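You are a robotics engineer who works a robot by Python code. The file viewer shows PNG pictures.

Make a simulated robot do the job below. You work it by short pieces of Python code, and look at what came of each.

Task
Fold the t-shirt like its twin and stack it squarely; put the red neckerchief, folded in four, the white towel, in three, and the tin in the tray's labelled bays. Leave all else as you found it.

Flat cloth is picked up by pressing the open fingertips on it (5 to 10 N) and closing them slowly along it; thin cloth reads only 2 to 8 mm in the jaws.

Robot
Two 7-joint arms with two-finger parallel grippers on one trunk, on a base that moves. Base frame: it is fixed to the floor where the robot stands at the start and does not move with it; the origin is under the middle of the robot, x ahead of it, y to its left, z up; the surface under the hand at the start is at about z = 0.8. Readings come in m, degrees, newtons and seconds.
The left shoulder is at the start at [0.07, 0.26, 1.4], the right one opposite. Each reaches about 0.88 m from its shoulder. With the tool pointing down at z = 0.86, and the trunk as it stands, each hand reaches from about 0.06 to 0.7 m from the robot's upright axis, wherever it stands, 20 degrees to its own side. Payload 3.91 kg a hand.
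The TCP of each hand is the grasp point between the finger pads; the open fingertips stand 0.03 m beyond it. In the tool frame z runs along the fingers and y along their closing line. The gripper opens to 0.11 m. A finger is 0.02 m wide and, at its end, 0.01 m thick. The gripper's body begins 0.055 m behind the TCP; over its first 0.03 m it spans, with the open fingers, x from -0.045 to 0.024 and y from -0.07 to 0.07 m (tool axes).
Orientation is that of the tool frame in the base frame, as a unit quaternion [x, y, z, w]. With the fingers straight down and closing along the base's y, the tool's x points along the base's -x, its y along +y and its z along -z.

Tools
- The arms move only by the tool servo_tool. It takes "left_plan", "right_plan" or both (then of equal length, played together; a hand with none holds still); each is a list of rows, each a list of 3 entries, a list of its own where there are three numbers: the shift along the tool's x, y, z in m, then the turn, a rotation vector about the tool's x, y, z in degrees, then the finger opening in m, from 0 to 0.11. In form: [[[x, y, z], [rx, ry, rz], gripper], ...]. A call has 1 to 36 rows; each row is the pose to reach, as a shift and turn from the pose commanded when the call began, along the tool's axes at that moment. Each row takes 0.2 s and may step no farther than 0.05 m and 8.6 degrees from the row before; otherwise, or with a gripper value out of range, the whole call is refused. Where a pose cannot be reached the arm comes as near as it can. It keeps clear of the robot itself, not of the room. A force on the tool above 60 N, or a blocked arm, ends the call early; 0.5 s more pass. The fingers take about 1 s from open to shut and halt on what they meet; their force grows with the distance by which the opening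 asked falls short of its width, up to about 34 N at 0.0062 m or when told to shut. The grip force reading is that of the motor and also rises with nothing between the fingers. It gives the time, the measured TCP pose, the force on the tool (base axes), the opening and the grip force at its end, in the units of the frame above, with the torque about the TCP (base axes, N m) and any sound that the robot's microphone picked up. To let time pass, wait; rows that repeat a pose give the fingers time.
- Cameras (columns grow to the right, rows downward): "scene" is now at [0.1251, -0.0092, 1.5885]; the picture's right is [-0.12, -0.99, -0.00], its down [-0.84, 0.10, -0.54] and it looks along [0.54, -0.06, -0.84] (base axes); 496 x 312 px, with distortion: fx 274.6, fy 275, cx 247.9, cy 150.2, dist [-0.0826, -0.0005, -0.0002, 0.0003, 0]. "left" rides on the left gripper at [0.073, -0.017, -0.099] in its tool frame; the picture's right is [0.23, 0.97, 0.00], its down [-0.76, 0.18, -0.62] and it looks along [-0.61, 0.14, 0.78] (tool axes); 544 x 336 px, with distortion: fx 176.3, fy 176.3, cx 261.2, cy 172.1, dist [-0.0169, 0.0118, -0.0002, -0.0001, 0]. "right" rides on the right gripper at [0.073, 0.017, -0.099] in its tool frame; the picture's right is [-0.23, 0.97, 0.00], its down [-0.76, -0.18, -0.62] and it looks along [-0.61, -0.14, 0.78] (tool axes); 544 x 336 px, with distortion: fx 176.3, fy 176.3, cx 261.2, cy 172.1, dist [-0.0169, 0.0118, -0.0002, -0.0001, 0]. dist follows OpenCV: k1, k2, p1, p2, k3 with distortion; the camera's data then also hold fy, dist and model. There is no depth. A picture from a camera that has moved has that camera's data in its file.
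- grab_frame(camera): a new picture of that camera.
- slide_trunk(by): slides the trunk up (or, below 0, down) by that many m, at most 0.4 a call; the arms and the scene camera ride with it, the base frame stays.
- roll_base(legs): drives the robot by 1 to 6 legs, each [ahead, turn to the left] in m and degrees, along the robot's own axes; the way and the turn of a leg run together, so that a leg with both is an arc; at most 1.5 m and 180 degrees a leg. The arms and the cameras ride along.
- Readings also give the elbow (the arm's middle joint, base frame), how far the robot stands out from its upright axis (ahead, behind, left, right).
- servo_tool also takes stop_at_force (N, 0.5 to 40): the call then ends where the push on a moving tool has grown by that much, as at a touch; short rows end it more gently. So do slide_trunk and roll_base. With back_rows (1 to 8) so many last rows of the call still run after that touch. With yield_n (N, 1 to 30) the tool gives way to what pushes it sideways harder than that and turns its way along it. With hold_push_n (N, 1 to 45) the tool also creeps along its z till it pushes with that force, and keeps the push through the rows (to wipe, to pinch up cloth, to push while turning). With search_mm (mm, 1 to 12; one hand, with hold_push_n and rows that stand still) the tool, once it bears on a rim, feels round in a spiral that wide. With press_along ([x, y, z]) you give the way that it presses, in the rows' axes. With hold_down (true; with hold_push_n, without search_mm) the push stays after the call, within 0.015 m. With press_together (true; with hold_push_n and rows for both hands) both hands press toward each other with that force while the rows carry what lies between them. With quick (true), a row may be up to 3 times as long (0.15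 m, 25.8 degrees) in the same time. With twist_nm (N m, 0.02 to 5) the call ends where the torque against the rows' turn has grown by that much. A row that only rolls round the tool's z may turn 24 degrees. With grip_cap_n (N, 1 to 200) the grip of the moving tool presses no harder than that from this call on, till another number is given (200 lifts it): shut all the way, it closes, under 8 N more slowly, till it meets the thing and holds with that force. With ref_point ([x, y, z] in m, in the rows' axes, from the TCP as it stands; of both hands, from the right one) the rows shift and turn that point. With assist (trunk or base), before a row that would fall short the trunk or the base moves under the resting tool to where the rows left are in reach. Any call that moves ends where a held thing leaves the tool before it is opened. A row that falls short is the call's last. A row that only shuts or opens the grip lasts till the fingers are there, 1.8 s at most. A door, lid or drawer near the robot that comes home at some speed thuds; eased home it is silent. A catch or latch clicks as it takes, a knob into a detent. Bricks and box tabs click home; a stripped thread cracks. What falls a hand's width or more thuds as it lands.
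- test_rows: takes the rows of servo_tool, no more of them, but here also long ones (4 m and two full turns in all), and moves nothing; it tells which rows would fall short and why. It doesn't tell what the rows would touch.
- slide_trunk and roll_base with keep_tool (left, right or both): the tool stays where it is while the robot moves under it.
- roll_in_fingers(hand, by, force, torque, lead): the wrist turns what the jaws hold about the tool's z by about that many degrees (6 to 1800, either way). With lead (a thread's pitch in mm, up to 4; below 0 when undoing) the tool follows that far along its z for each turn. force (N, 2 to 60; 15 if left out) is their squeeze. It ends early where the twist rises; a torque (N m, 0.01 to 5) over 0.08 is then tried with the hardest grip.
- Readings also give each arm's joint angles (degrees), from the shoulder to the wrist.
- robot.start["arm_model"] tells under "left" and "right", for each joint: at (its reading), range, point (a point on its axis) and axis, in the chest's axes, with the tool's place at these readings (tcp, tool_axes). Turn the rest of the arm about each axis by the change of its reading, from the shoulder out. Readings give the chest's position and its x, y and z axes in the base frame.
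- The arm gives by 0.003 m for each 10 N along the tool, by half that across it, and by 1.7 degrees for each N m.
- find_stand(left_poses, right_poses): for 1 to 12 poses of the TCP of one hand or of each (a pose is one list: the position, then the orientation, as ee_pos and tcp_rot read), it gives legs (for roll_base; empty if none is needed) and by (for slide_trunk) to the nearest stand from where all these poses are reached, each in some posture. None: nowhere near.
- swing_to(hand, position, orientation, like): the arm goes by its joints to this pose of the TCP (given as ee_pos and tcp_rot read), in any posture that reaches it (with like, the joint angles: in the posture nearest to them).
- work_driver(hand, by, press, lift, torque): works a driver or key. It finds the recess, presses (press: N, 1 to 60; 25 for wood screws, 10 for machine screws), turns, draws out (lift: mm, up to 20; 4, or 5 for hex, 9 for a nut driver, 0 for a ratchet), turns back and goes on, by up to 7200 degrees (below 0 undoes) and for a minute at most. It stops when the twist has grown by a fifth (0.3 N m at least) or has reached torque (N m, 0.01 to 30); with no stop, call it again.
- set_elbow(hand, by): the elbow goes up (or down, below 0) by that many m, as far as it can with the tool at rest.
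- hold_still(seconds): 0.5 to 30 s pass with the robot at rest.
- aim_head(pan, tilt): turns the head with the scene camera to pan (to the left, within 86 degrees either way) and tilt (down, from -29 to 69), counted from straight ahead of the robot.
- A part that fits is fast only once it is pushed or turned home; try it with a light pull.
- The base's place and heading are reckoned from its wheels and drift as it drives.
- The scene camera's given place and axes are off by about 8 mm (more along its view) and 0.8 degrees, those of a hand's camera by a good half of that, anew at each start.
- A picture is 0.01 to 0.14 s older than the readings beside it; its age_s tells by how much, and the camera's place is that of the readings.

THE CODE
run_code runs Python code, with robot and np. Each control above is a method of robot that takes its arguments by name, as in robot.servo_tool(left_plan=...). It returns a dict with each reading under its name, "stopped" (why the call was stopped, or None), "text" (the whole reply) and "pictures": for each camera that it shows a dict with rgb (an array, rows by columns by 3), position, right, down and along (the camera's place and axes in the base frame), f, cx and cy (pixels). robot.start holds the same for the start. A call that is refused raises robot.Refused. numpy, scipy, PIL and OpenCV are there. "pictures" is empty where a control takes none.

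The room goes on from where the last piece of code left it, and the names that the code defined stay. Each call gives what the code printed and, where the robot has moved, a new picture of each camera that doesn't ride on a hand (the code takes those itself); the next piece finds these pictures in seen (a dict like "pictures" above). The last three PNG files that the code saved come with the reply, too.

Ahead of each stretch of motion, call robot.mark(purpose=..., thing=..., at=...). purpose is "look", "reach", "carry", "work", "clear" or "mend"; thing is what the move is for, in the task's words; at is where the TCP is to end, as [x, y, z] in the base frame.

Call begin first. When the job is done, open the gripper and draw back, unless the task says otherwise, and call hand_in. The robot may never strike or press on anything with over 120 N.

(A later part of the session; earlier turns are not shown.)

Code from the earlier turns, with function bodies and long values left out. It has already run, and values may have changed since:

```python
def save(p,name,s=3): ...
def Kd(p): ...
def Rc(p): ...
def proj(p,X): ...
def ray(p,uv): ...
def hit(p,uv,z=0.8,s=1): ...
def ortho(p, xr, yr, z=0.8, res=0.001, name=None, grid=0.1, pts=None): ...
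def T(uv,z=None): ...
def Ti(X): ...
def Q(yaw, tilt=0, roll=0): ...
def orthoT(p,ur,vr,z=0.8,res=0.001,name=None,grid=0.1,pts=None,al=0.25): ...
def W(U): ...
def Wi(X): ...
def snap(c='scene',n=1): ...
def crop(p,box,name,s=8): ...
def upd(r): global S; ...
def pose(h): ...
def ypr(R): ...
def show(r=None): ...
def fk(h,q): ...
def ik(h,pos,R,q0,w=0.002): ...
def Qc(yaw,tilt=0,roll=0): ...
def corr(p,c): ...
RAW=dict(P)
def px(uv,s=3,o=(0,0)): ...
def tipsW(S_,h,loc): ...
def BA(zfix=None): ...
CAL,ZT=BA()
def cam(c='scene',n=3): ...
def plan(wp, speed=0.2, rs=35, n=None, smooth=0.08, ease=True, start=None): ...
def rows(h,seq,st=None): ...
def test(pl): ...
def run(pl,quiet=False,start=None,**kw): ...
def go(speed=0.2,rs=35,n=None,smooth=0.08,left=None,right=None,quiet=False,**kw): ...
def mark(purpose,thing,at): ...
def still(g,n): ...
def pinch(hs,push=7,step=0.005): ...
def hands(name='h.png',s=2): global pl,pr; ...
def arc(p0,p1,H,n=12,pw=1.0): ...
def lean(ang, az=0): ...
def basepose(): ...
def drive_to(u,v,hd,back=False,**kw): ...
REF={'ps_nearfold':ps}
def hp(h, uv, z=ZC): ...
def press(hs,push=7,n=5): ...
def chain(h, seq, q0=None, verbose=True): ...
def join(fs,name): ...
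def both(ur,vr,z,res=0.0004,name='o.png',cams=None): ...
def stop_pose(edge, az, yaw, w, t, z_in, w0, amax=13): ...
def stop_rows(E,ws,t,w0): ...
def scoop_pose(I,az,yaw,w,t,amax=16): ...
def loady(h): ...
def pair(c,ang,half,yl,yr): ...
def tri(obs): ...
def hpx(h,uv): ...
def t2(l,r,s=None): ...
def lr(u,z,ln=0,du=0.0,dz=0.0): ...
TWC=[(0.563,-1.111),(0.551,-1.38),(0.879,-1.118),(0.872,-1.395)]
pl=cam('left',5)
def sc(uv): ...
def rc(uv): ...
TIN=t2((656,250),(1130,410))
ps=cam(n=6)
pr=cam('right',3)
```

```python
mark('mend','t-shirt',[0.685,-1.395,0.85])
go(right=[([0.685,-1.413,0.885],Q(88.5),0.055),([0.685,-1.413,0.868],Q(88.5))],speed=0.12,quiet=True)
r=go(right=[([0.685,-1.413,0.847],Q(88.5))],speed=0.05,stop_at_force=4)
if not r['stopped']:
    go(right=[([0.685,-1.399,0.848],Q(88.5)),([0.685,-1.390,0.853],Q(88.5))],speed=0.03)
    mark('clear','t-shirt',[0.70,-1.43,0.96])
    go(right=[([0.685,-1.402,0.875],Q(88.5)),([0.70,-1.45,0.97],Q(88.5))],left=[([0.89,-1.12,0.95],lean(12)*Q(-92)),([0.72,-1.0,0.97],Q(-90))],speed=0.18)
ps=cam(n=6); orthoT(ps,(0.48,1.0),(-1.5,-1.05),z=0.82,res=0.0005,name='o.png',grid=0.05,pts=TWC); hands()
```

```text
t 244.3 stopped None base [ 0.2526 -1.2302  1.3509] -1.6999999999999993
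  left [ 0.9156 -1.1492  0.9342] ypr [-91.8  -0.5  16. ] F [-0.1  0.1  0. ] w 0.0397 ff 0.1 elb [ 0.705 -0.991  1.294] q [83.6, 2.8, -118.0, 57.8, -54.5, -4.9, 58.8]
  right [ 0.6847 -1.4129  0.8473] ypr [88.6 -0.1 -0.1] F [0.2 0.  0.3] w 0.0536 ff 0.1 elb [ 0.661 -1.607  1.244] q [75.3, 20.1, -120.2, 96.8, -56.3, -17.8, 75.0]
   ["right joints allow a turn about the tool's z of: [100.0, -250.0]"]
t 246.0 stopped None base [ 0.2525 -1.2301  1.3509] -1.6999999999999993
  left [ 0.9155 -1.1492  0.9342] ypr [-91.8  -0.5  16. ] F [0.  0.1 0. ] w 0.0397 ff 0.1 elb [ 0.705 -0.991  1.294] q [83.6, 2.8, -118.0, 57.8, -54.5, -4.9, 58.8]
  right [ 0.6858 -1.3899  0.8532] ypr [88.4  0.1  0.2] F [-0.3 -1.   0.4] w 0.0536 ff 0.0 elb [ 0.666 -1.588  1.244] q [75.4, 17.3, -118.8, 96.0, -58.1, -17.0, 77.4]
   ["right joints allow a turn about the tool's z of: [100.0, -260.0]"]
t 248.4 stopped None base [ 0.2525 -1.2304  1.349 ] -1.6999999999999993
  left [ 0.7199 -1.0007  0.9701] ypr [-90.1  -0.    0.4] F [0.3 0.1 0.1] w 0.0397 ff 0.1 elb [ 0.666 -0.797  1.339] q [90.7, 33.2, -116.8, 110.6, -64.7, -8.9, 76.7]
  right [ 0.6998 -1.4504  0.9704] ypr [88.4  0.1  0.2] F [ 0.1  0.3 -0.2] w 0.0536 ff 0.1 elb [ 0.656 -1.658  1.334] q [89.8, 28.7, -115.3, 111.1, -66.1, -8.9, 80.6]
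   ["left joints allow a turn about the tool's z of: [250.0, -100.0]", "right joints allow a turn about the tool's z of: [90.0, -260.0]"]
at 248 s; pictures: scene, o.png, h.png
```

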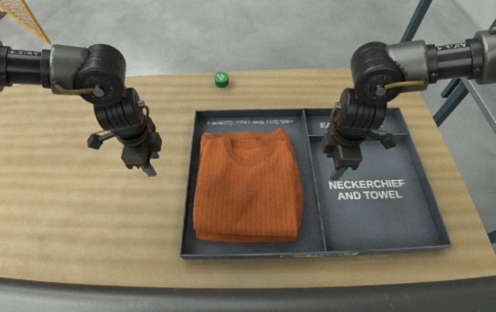

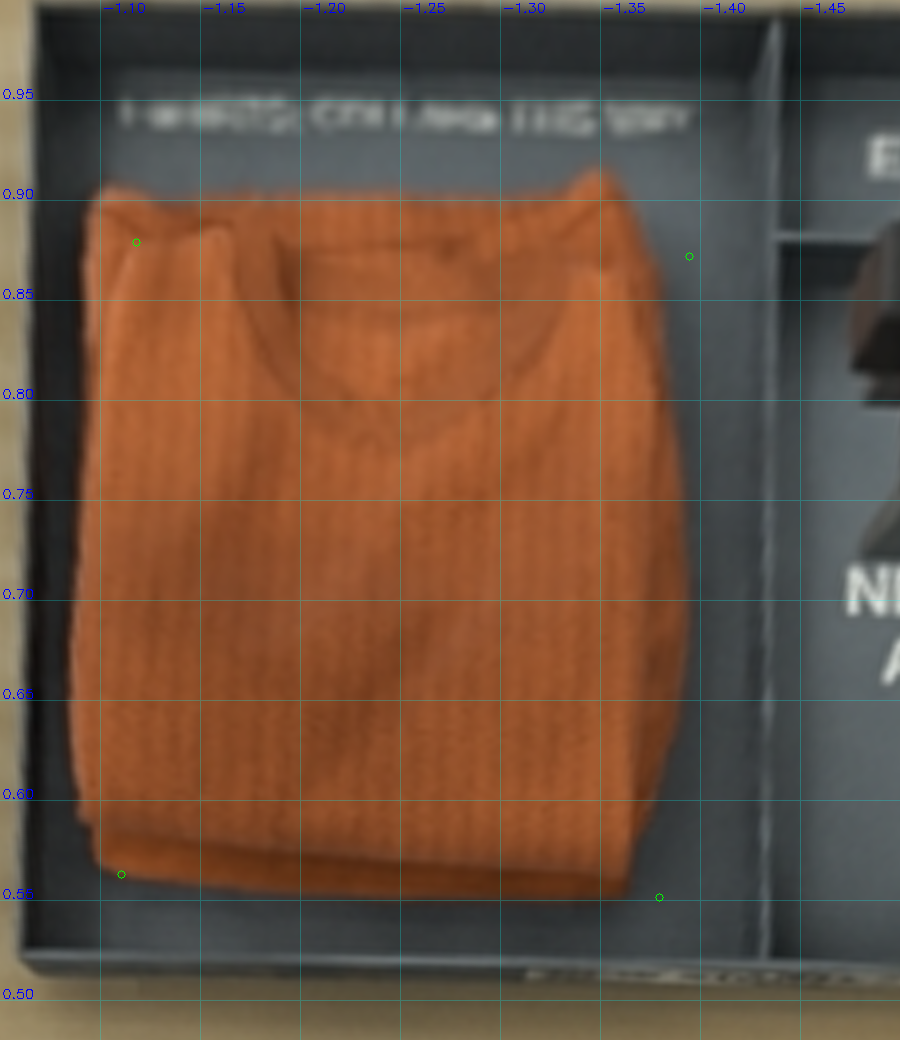

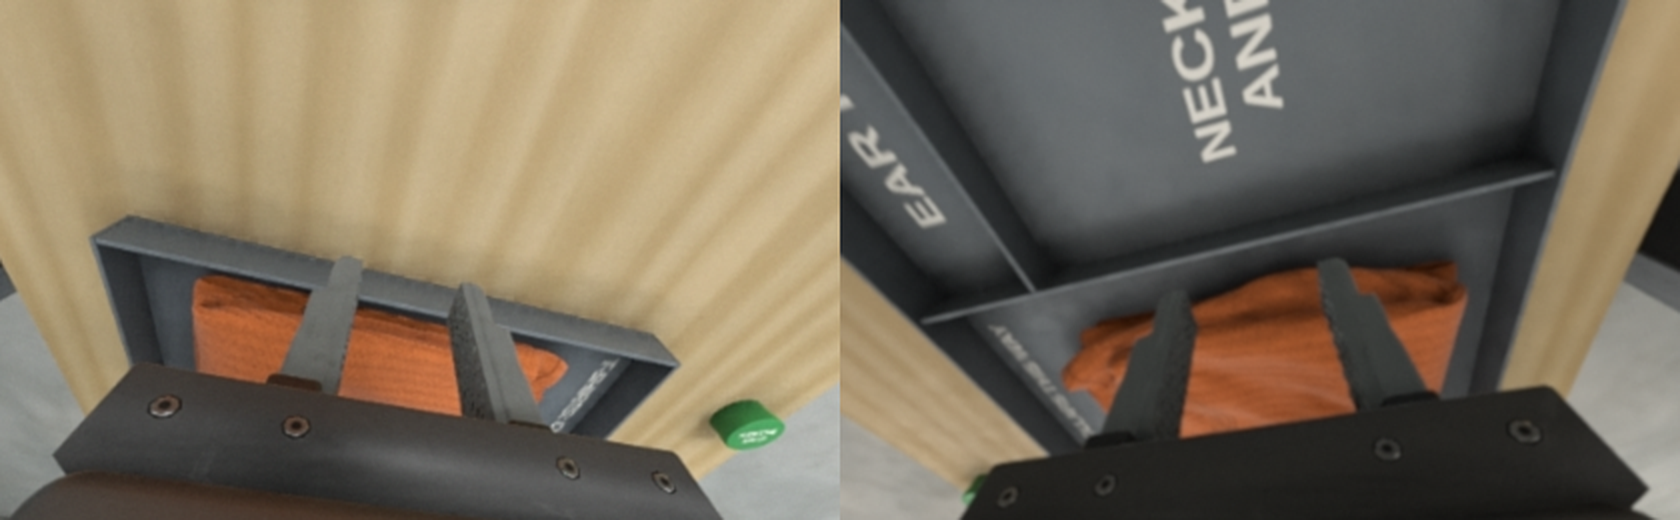

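```python
for sp in (0.12,0.11,0.10):
    p_=plan({'left':[([0.70,-1.235+sp/2,0.97],Q(-90))],'right':[([0.70,-1.235-sp/2,0.97],Q(90))]},n=5); print(sp,end=' '); test(p_)
print('gate foot',Wi(hit(corr(RAW['scene'],CAL['scene']),[(275,162)],z=0.1,s=3)))
REF['shirt_done']=ps
mark('reach','red neckerchief',[0.58,0.07,0.97])
drive_to(0.19,-0.24,18)
ps=cam(n=6); save(ps,'s.png',3); orthoT(ps,(0.35,1.25),(-0.6,0.2),z=0.802,res=0.0008,name='o.png',grid=0.05); hands()
```

```text
0.12 test 5 every row is in reach
0.11 test 5 every row is in reach
0.1 test 5 every row is in reach
gate foot [[2.5329 0.3925 0.1   ]]
[[0, 95.31373858981141], [0.9923357989203061, 0], [0, -75.6137385898114]]
t 261.0 stopped None base [ 0.2132 -0.2587  1.35  ] 17.8
  left [0.5768 0.1138 0.9691] ypr [-70.6   0.1   0.3] F [0.  0.1 0.2] w 0.0397 ff 0.1 elb [0.459 0.287 1.338] q [90.4, 33.3, -116.7, 110.4, -64.7, -8.9, 76.5]
  right [ 0.7083 -0.3173  0.9706] ypr [108.    0.2   0.2] F [ 0.2  0.  -0.1] w 0.0536 ff 0.1 elb [ 0.737 -0.526  1.339] q [90.4, 28.3, -116.6, 111.1, -64.9, -8.7, 80.7]
at 261 s; pictures: scene, s.png, o.png, h.png
```

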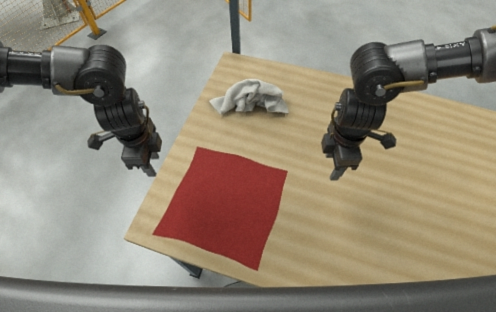

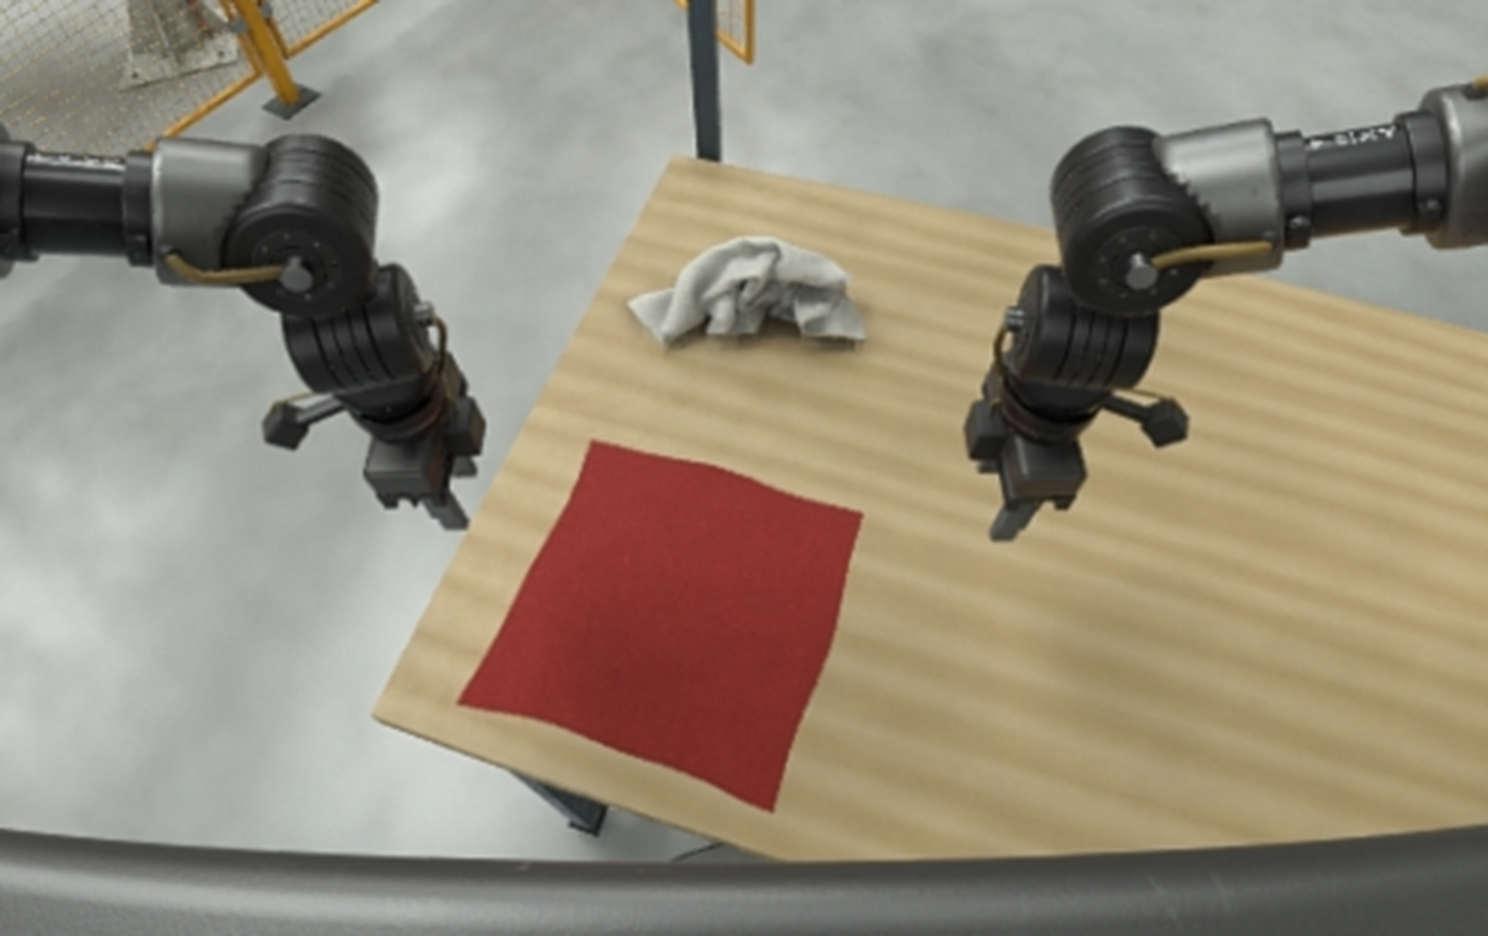

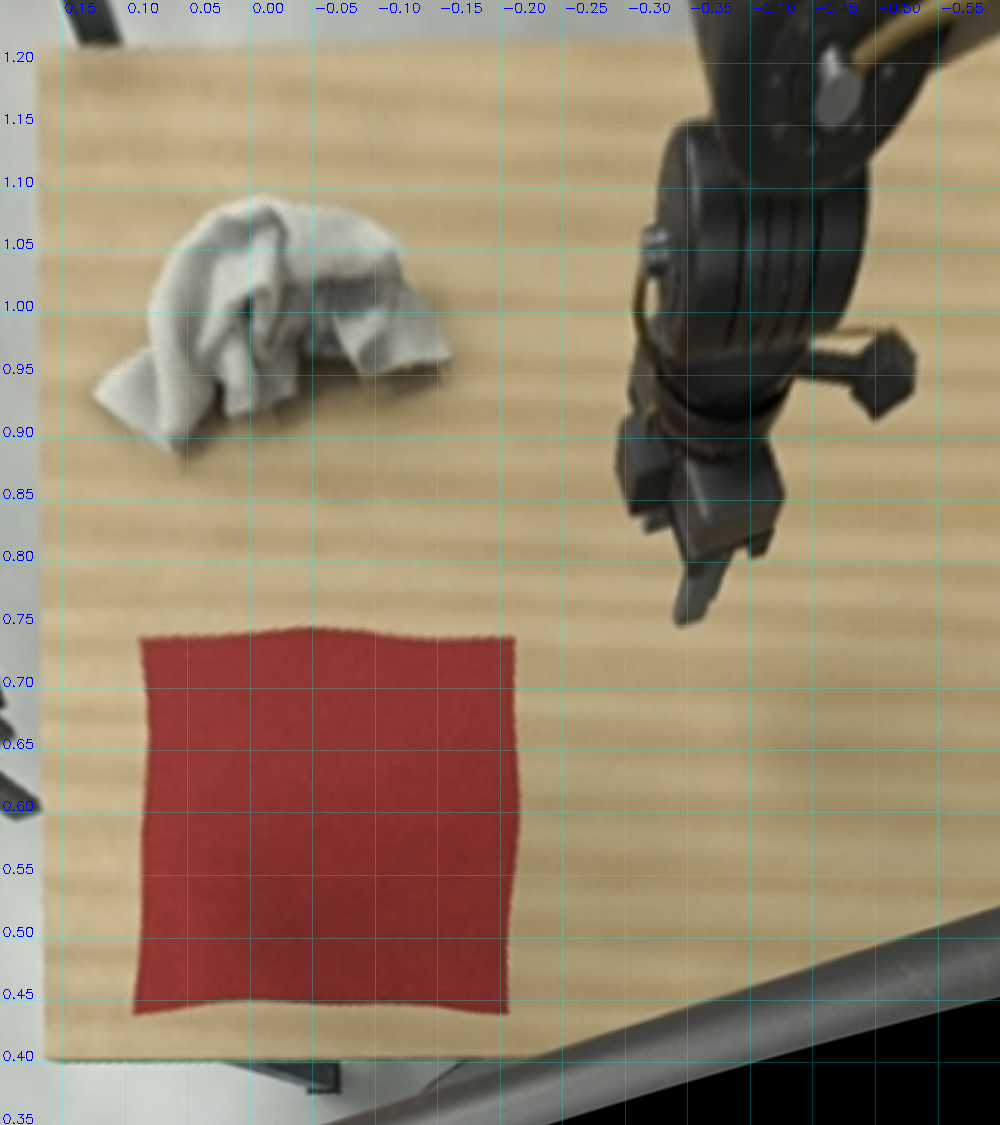

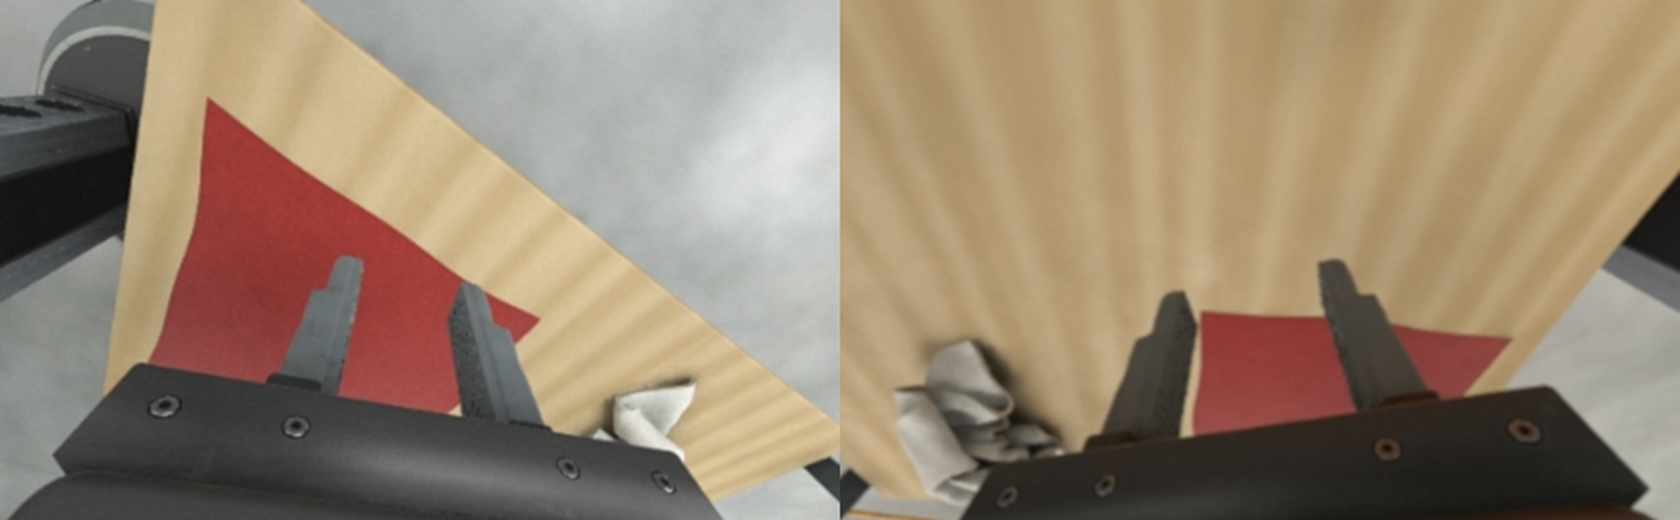

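```python
ZC=0.8015
print(hp('left',[(207,97),(540,319)],ZC),hp('right',[(1202,312),(1512,339)],ZC))
print(Wi(hit(ps,[(457,704),(591,440),(863,514),(774,811)],z=ZC,s=3)))
cl=hp('left',[(207,97),(540,319)],ZC); cr=hp('right',[(1202,312),(1512,339)],ZC)
gl=np.array([cl[:,0].mean(),0.067,0.837]); gr=np.array([cr[:,0].mean(),-0.196,0.837])
mark('reach','red neckerchief',gl)
p_=plan({'left':[(gl+[0,0,0.04],Q(-90),0.032),(gl,Q(-90))],'right':[(gr+[0,0,0.04],Q(90),0.032),(gr,Q(90))]},speed=0.16)
r=test(p_)
if 'every row' in r['text']:
    run(p_,quiet=True); r=press(['left','right'],push=7,n=6); show(); hands()
```

```text
[[0.4408 0.0965 0.8015]
 [0.7389 0.0902 0.8015]] [[ 0.743  -0.2163  0.8015]
 [ 0.447  -0.2101  0.8015]]
[[ 0.4384  0.0928  0.8015]
 [ 0.739   0.0884  0.8015]
 [ 0.7395 -0.2118  0.8015]
 [ 0.4405 -0.2071  0.8015]]
test 10 every row is in reach
t 265.0 stopped None base [ 0.2122 -0.2599  1.3503] 17.900000000000002
  left [0.5898 0.0664 0.8312] ypr [-90.   -0.2   0.1] F [-0.8  0.6  9.2] w 0.0311 ff 1.2 elb [0.494 0.224 1.241] q [75.0, 21.4, -122.2, 90.9, -52.6, -14.6, 50.8]
  right [ 0.5957 -0.1965  0.8312] ypr [89.9 -0.   0. ] F [ 0.7 -0.2  6. ] w 0.0315 ff 0.1 elb [ 0.695 -0.38   1.207] q [70.0, 4.5, -118.2, 94.1, -61.5, -21.8, 107.0]
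   ["left joints allow a turn about the tool's z of: [230.0, -130.0]", "right joints allow a turn about the tool's z of: [70.0, -290.0]"]
at 265 s; pictures: scene, h.png
```

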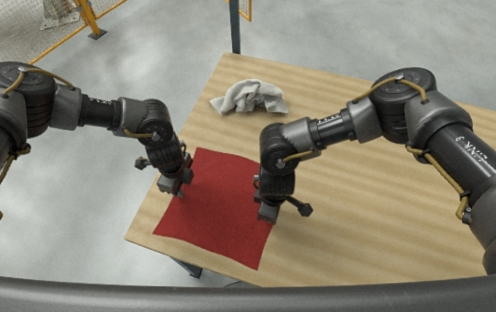

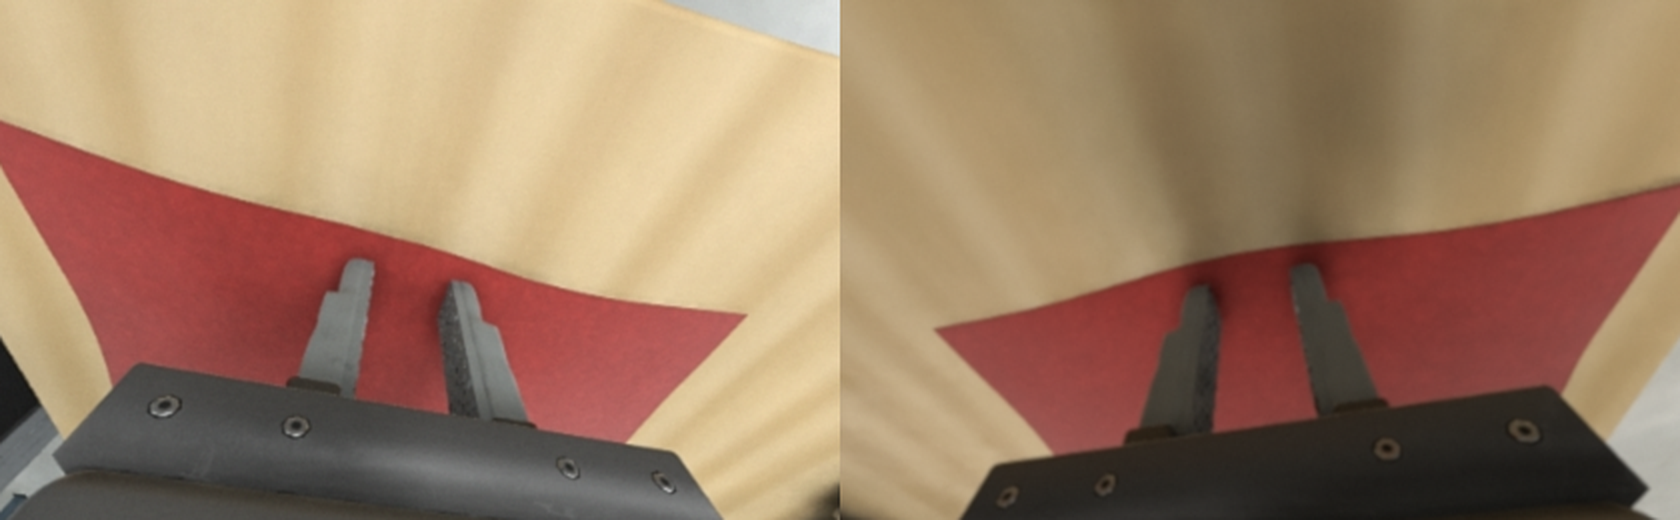

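```python
print(hp('left',[(748,315)],ZC),hp('right',[(934,329)],ZC))
pinch(['left','right'],push=7,step=0.006); hands('h0.png')
a,_=pose('left'); b,_=pose('right'); half=np.linalg.norm(a-b)/2; c=(a+b)/2; th0=np.degrees(np.arctan2(*(a-b)[[1,0]])); print(half,th0)
def pr2(c,th,half,ln=0,az=0):
    d=np.array([np.cos(np.radians(th)),np.sin(np.radians(th)),0])*half
    return (np.array(c)+d,lean(ln,az)*Q(th-180)),(np.array(c)-d,lean(ln,az)*Q(th))
ws_=[pr2([c[0],c[1],0.91],th0,half),pr2([c[0],c[1]-0.01,0.985],th0+5,half),pr2([0.59,-0.17,1.0],120,half),pr2([0.575,-0.27,0.995],150,half)]
mark('work','red neckerchief',ws_[-1][0][0])
p_=plan({'left':[w[0] for w in ws_],'right':[w[1] for w in ws_]},speed=0.12,rs=28)
r=test(p_)
if 'every row' in r['text']:
    run(p_); hands()
```

```text
[[0.7368 0.091  0.8015]] [[ 0.7392 -0.2149  0.8015]]
t 272.6 stopped None base [ 0.2123 -0.26    1.3502] 17.900000000000002
  left [0.5896 0.0655 0.8313] ypr [-90.2  -0.    0. ] F [ 0.  -0.9  8.2] w 0.0017 ff 34.8 elb [0.493 0.224 1.24 ] q [74.9, 21.5, -121.9, 91.0, -52.6, -14.6, 50.5]
  right [ 0.5949 -0.1956  0.8316] ypr [90.   0.1 -0.1] F [0.8 1.6 4.4] w 0.0078 ff 16.9 elb [ 0.695 -0.379  1.206] q [69.9, 4.5, -117.9, 94.2, -61.8, -22.2, 107.1]
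   ["left joints allow a turn about the tool's z of: [230.0, -130.0]", "right joints allow a turn about the tool's z of: [70.0, -290.0]"]
0.13060702507905156 91.15463526858464
test 21 left hand would fall short: row 20, 21 (row 20: joint 5, 7 at its end (1 is at the shoulder); short by 0.017 m and 3.0 degrees; the last pose is in reach with the trunk moved by -0.1 m; with assist the robot looks for a place from which the rows are in reach)
at 273 s; pictures: scene, h0.png
```

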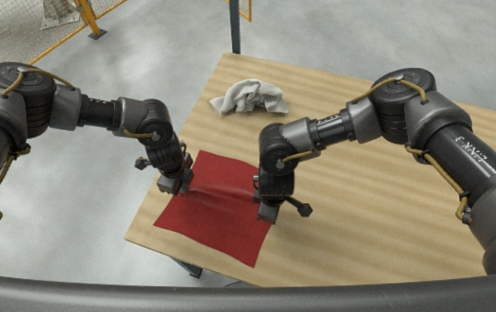

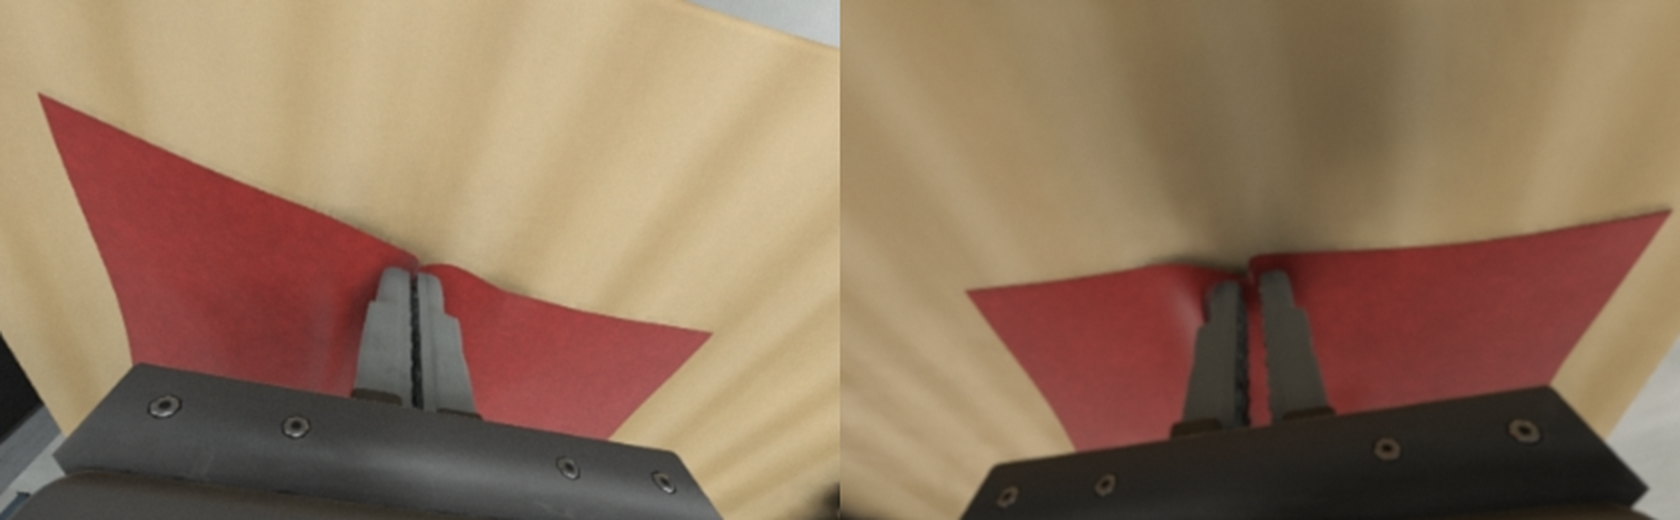

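```python
w=pr2([c[0],c[1],0.895],th0,half)
go(left=[w[0]],right=[w[1]],speed=0.1); hands()
```

```text
t 273.5 stopped stopped in row 3 (right hand): the held thing left the tool; the commanded pose is now the measured one base [ 0.2127 -0.2597  1.3501] 17.900000000000002
  left [0.5894 0.0669 0.8495] ypr [-89.7  -0.    0. ] F [-0.2 -0.   0. ] w 0.0017 ff 33.4 elb [0.492 0.231 1.252] q [76.7, 22.5, -120.9, 93.9, -54.7, -14.5, 52.6]
  right [ 0.5944 -0.1967  0.8493] ypr [90.5  0.1 -0.1] F [0.5 0.2 0. ] w 0.0 ff 26.8 elb [ 0.7   -0.38   1.217] q [71.6, 5.0, -116.7, 97.3, -64.0, -21.7, 109.1]
   ["left joints allow a turn about the tool's z of: [230.0, -130.0]", "right joints allow a turn about the tool's z of: [70.0, -290.0]", 'stopped in row 3 (right hand): the held thing left the tool; the commanded pose is now the measured one']
at 274 s; pictures: scene, h.png
```

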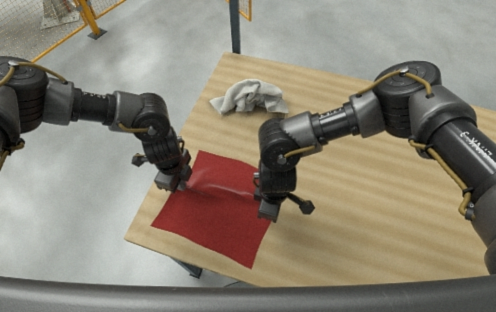

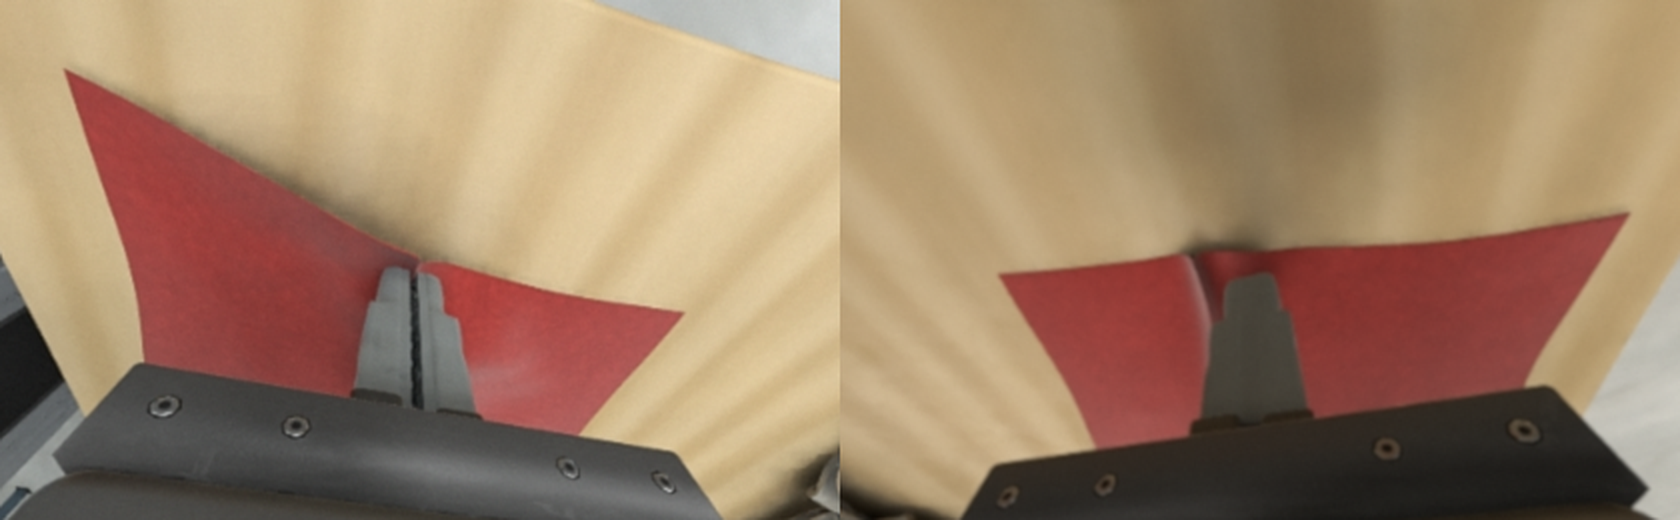

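```python
print(hp('right',[(999,274),(1630,212),(1160,258),(1235,250)],ZC),hp('right',[(1190,255)],0.812))
print(hp('left',[(64,68),(685,313)],ZC))
crop(pr,(130,90,400,200),'c.png',6)
```

```text
[[ 0.7084 -0.2246  0.8015]
 [ 0.444  -0.1935  0.8015]
 [ 0.6345 -0.2159  0.8015]
 [ 0.6017 -0.2124  0.8015]] [[ 0.6185 -0.2187  0.812 ]]
[[0.4623 0.112  0.8015]
 [0.7284 0.0798 0.8015]]
at 274 s; pictures: c.png
```

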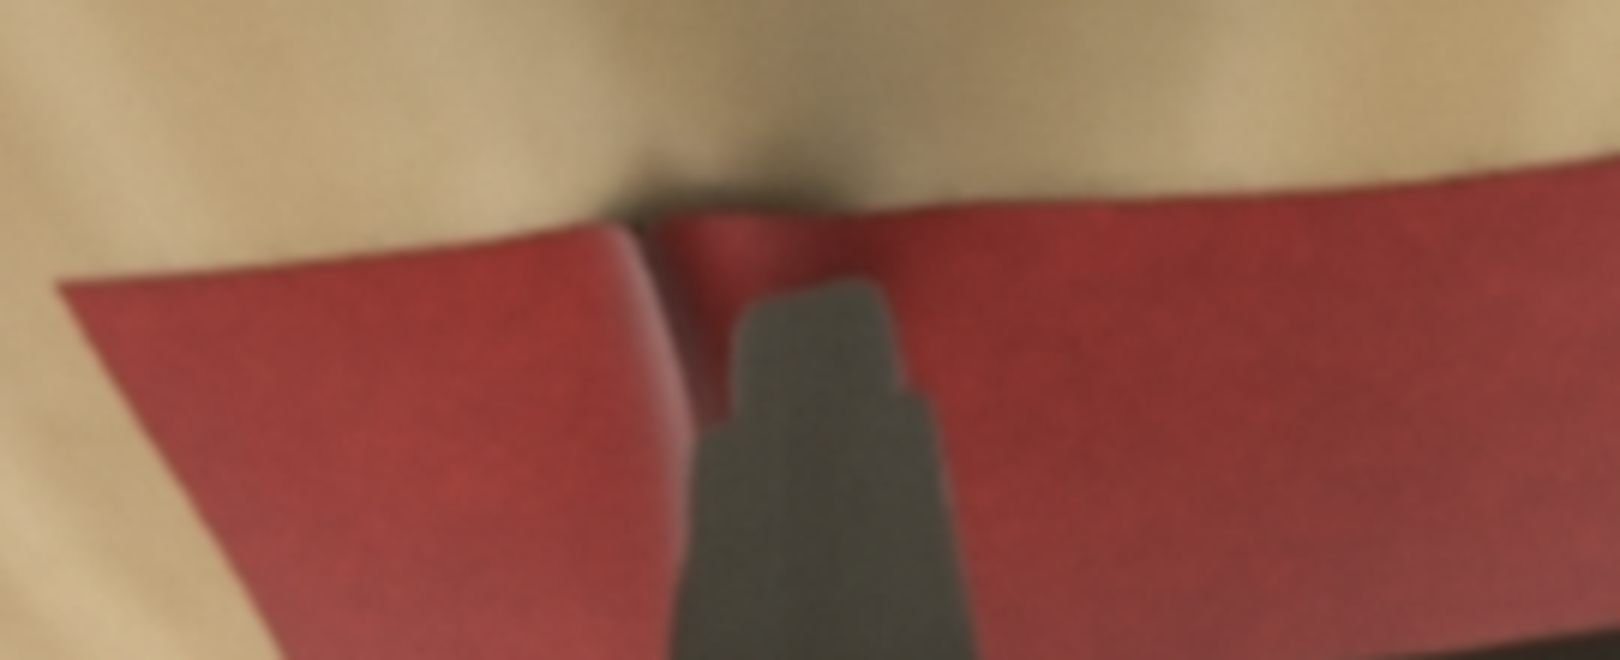

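```python
mark('mend','red neckerchief',[0.70,-0.197,0.832])
go(right=[([0.61,-0.198,0.862],Q(90)),([0.655,-0.20,0.858],Q(90)),([0.665,-0.20,0.8315],Q(90))],speed=0.09,quiet=True)
go(right=[([0.70,-0.198,0.8313],Q(90))],speed=0.05)
go(right=[([0.695,-0.198,0.855],Q(90)),([0.60,-0.195,0.875],Q(90),0.046)],speed=0.12,quiet=True)
hands()
```

```text
t 277.5 stopped None base [ 0.2134 -0.2593  1.3497] 17.900000000000002
  left [0.5897 0.0671 0.8493] ypr [-89.7  -0.    0. ] F [-0.1 -0.2 -0.1] w 0.0017 ff 33.8 elb [0.492 0.231 1.252] q [76.8, 22.6, -120.9, 94.0, -54.8, -14.5, 52.6]
  right [ 0.6999 -0.1977  0.8316] ypr [90. -0.  0.] F [-0.3  0.3  0.4] w 0.0 ff 26.8 elb [ 0.707 -0.394  1.225] q [73.0, 7.2, -117.7, 78.2, -57.7, -10.7, 90.0]
   ["right joints allow a turn about the tool's z of: [100.0, -280.0]"]
at 279 s; pictures: scene, h.png
```

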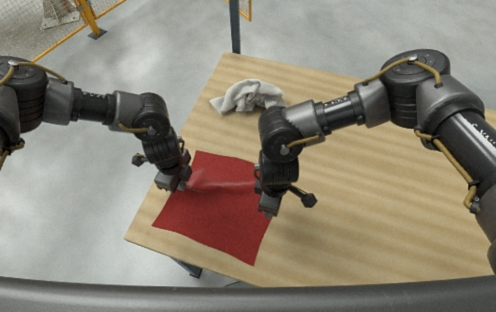

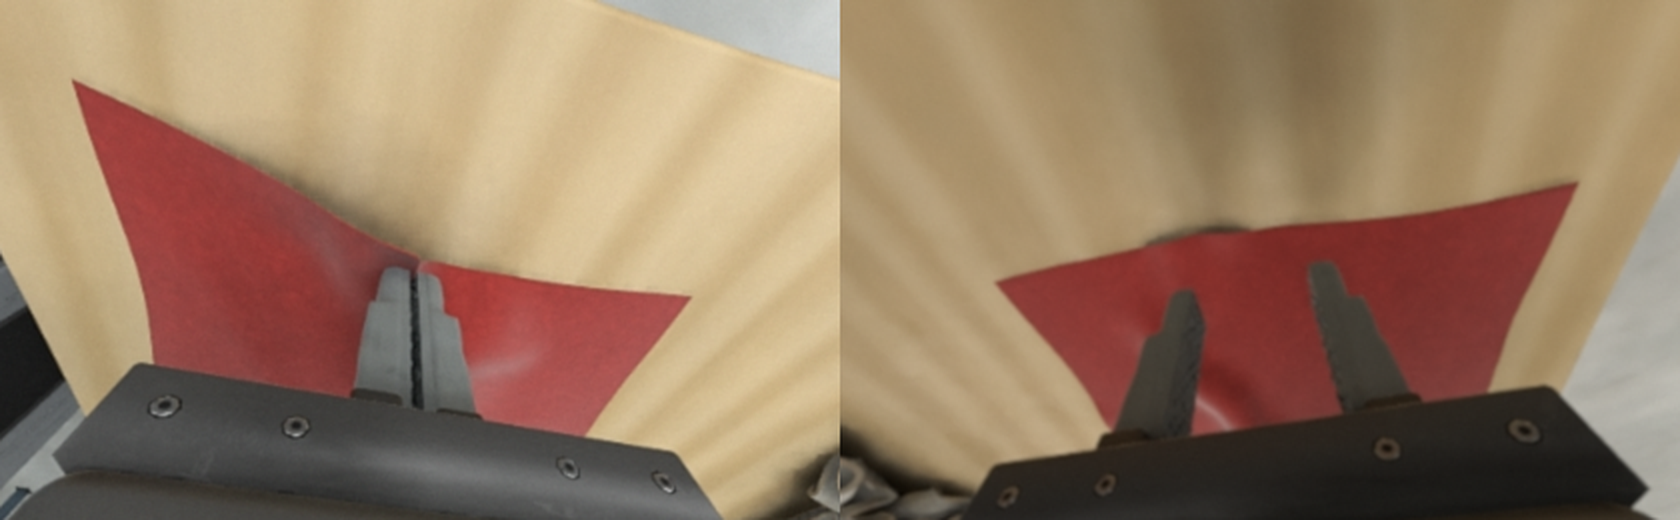

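```python
e=hp('right',[(997,283),(1579,182),(1270,230)],ZC); print(e,np.linalg.norm(e[0]-e[1]))
d=(e[0]-e[1])/np.linalg.norm(e[0]-e[1]); m=e[1]+d*0.1485; yw=90+np.degrees(np.arctan2(d[1],d[0]))
gr=np.array([m[0],e[2][1]+0.018,0.837]); print(gr,yw)
mark('mend','red neckerchief',gr)
go(right=[(gr+[0,0,0.015],Q(yw),0.046),(gr,Q(yw))],speed=0.08,quiet=True); press(['right'],push=9,n=6); show(); loady('right'); hands('h0.png')
pinch(['right'],push=9,step=0.006); hands()
```

```text
[[ 0.7402 -0.2117  0.8015]
 [ 0.4517 -0.1961  0.8015]
 [ 0.5913 -0.2063  0.8015]] 0.28886606352857847
[ 0.6    -0.1883  0.837 ] 86.89308447591151
t 282.3 stopped None base [ 0.2129 -0.2595  1.3496] 17.900000000000002
  left [0.5893 0.0669 0.8492] ypr [-89.7  -0.    0. ] F [-0.1 -0.1 -0.1] w 0.0017 ff 33.6 elb [0.492 0.231 1.252] q [76.7, 22.5, -120.9, 94.0, -54.7, -14.5, 52.6]
  right [ 0.6    -0.1884  0.8312] ypr [87.   0.1 -0.1] F [ 1.6 -0.6  9.2] w 0.046 ff 0.1 elb [ 0.693 -0.377  1.203] q [69.3, 4.2, -116.3, 92.2, -62.8, -21.8, 108.6]
   ["right joints allow a turn about the tool's z of: [70.0, -290.0]"]
right F [ 0.5332 -1.6282 -9.1981] y of load 0.015232367874161469
t 286.8 stopped None base [ 0.2125 -0.2594  1.3497] 17.900000000000002
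  left [0.5891 0.067  0.8496] ypr [-89.7  -0.    0. ] F [-0.1  0.  -0.1] w 0.0017 ff 33.9 elb [0.492 0.231 1.252] q [76.8, 22.6, -120.9, 94.0, -54.8, -14.5, 52.6]
  right [ 0.5997 -0.1878  0.8311] ypr [86.8  0.2 -0. ] F [-1.1  0.1 11.3] w 0.0021 ff 34.0 elb [ 0.693 -0.377  1.202] q [69.2, 4.1, -116.1, 92.1, -62.9, -21.7, 108.6]
   ["right joints allow a turn about the tool's z of: [70.0, -290.0]"]
at 287 s; pictures: scene, h0.png, h.png
```

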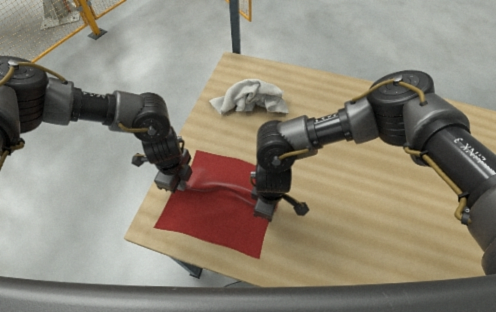

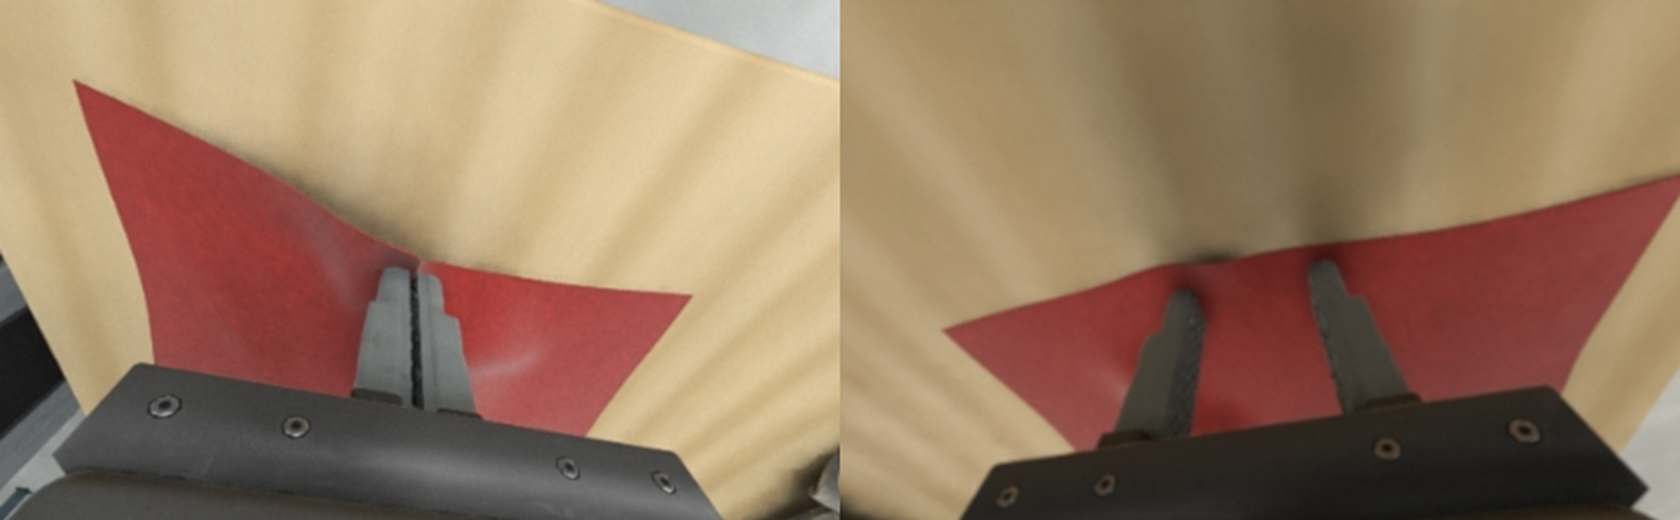

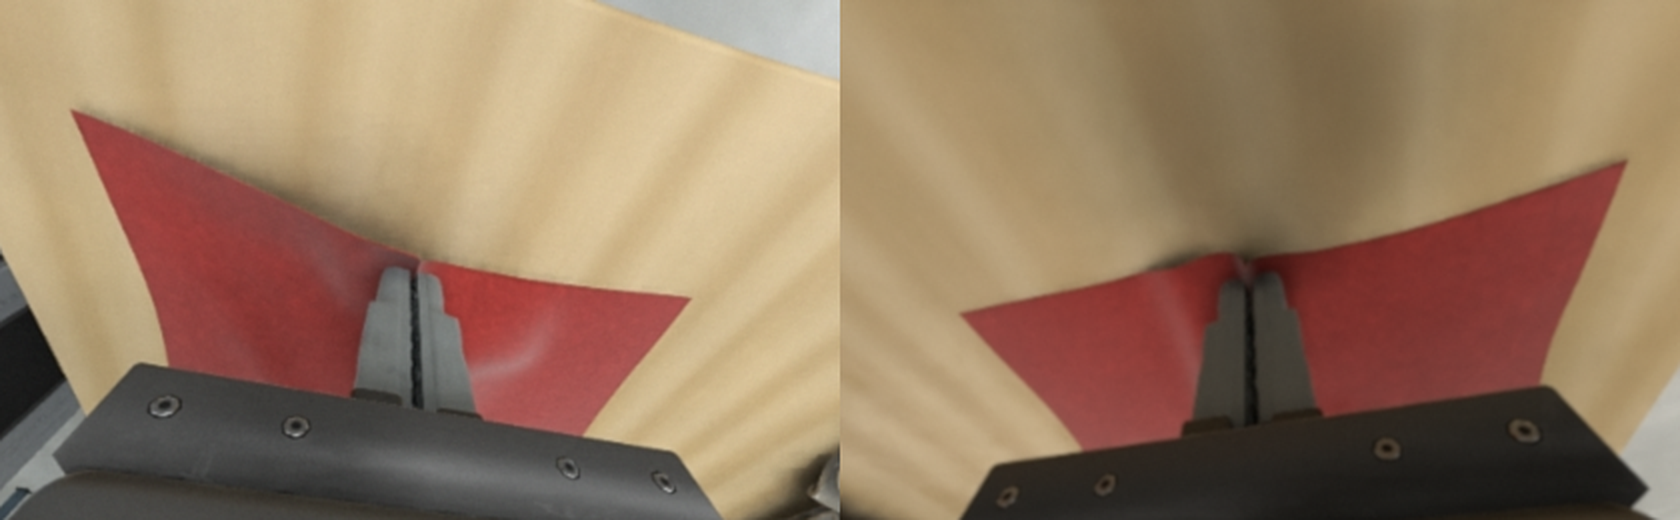

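```python
half=0.1305; c=np.array([0.595,-0.06,0])
ws_=[pr2([0.595,-0.062,0.91],92,half),pr2([0.598,-0.075,0.985],97,half),pr2([0.605,-0.15,1.0],116,half),pr2([0.61,-0.225,0.992],136,half)]
mark('work','red neckerchief',ws_[-1][0][0])
p_=plan({'left':[w[0] for w in ws_],'right':[w[1] for w in ws_]},speed=0.11,rs=25)
r=test(p_)
if 'every row' in r['text']:
    run(p_); hands(); ps=cam(); save(ps,'s.png',2)
```

```text
test 19 every row is in reach
t 291.1 stopped None base [ 0.2135 -0.2594  1.3505] 17.900000000000002
  left [ 0.5176 -0.1348  0.9919] ypr [-44.1  -0.    0. ] F [ 0.5 -0.2 -0.1] w 0.0017 ff 34.1 elb [0.574 0.072 1.351] q [92.0, -4.2, -114.5, 121.4, -67.7, -10.8, 151.0]
  right [ 0.7038 -0.3156  0.9891] ypr [136.2  -0.    0.1] F [ 0.   0.4 -0.1] w 0.0021 ff 34.3 elb [ 0.738 -0.525  1.355] q [92.9, 28.1, -116.5, 113.7, -65.8, -7.3, 55.2]
   ["left joints allow a turn about the tool's z of: [320.0, -20.0]", "right joints allow a turn about the tool's z of: [120.0, -230.0]"]
at 292 s; pictures: scene, h.png, s.png
```

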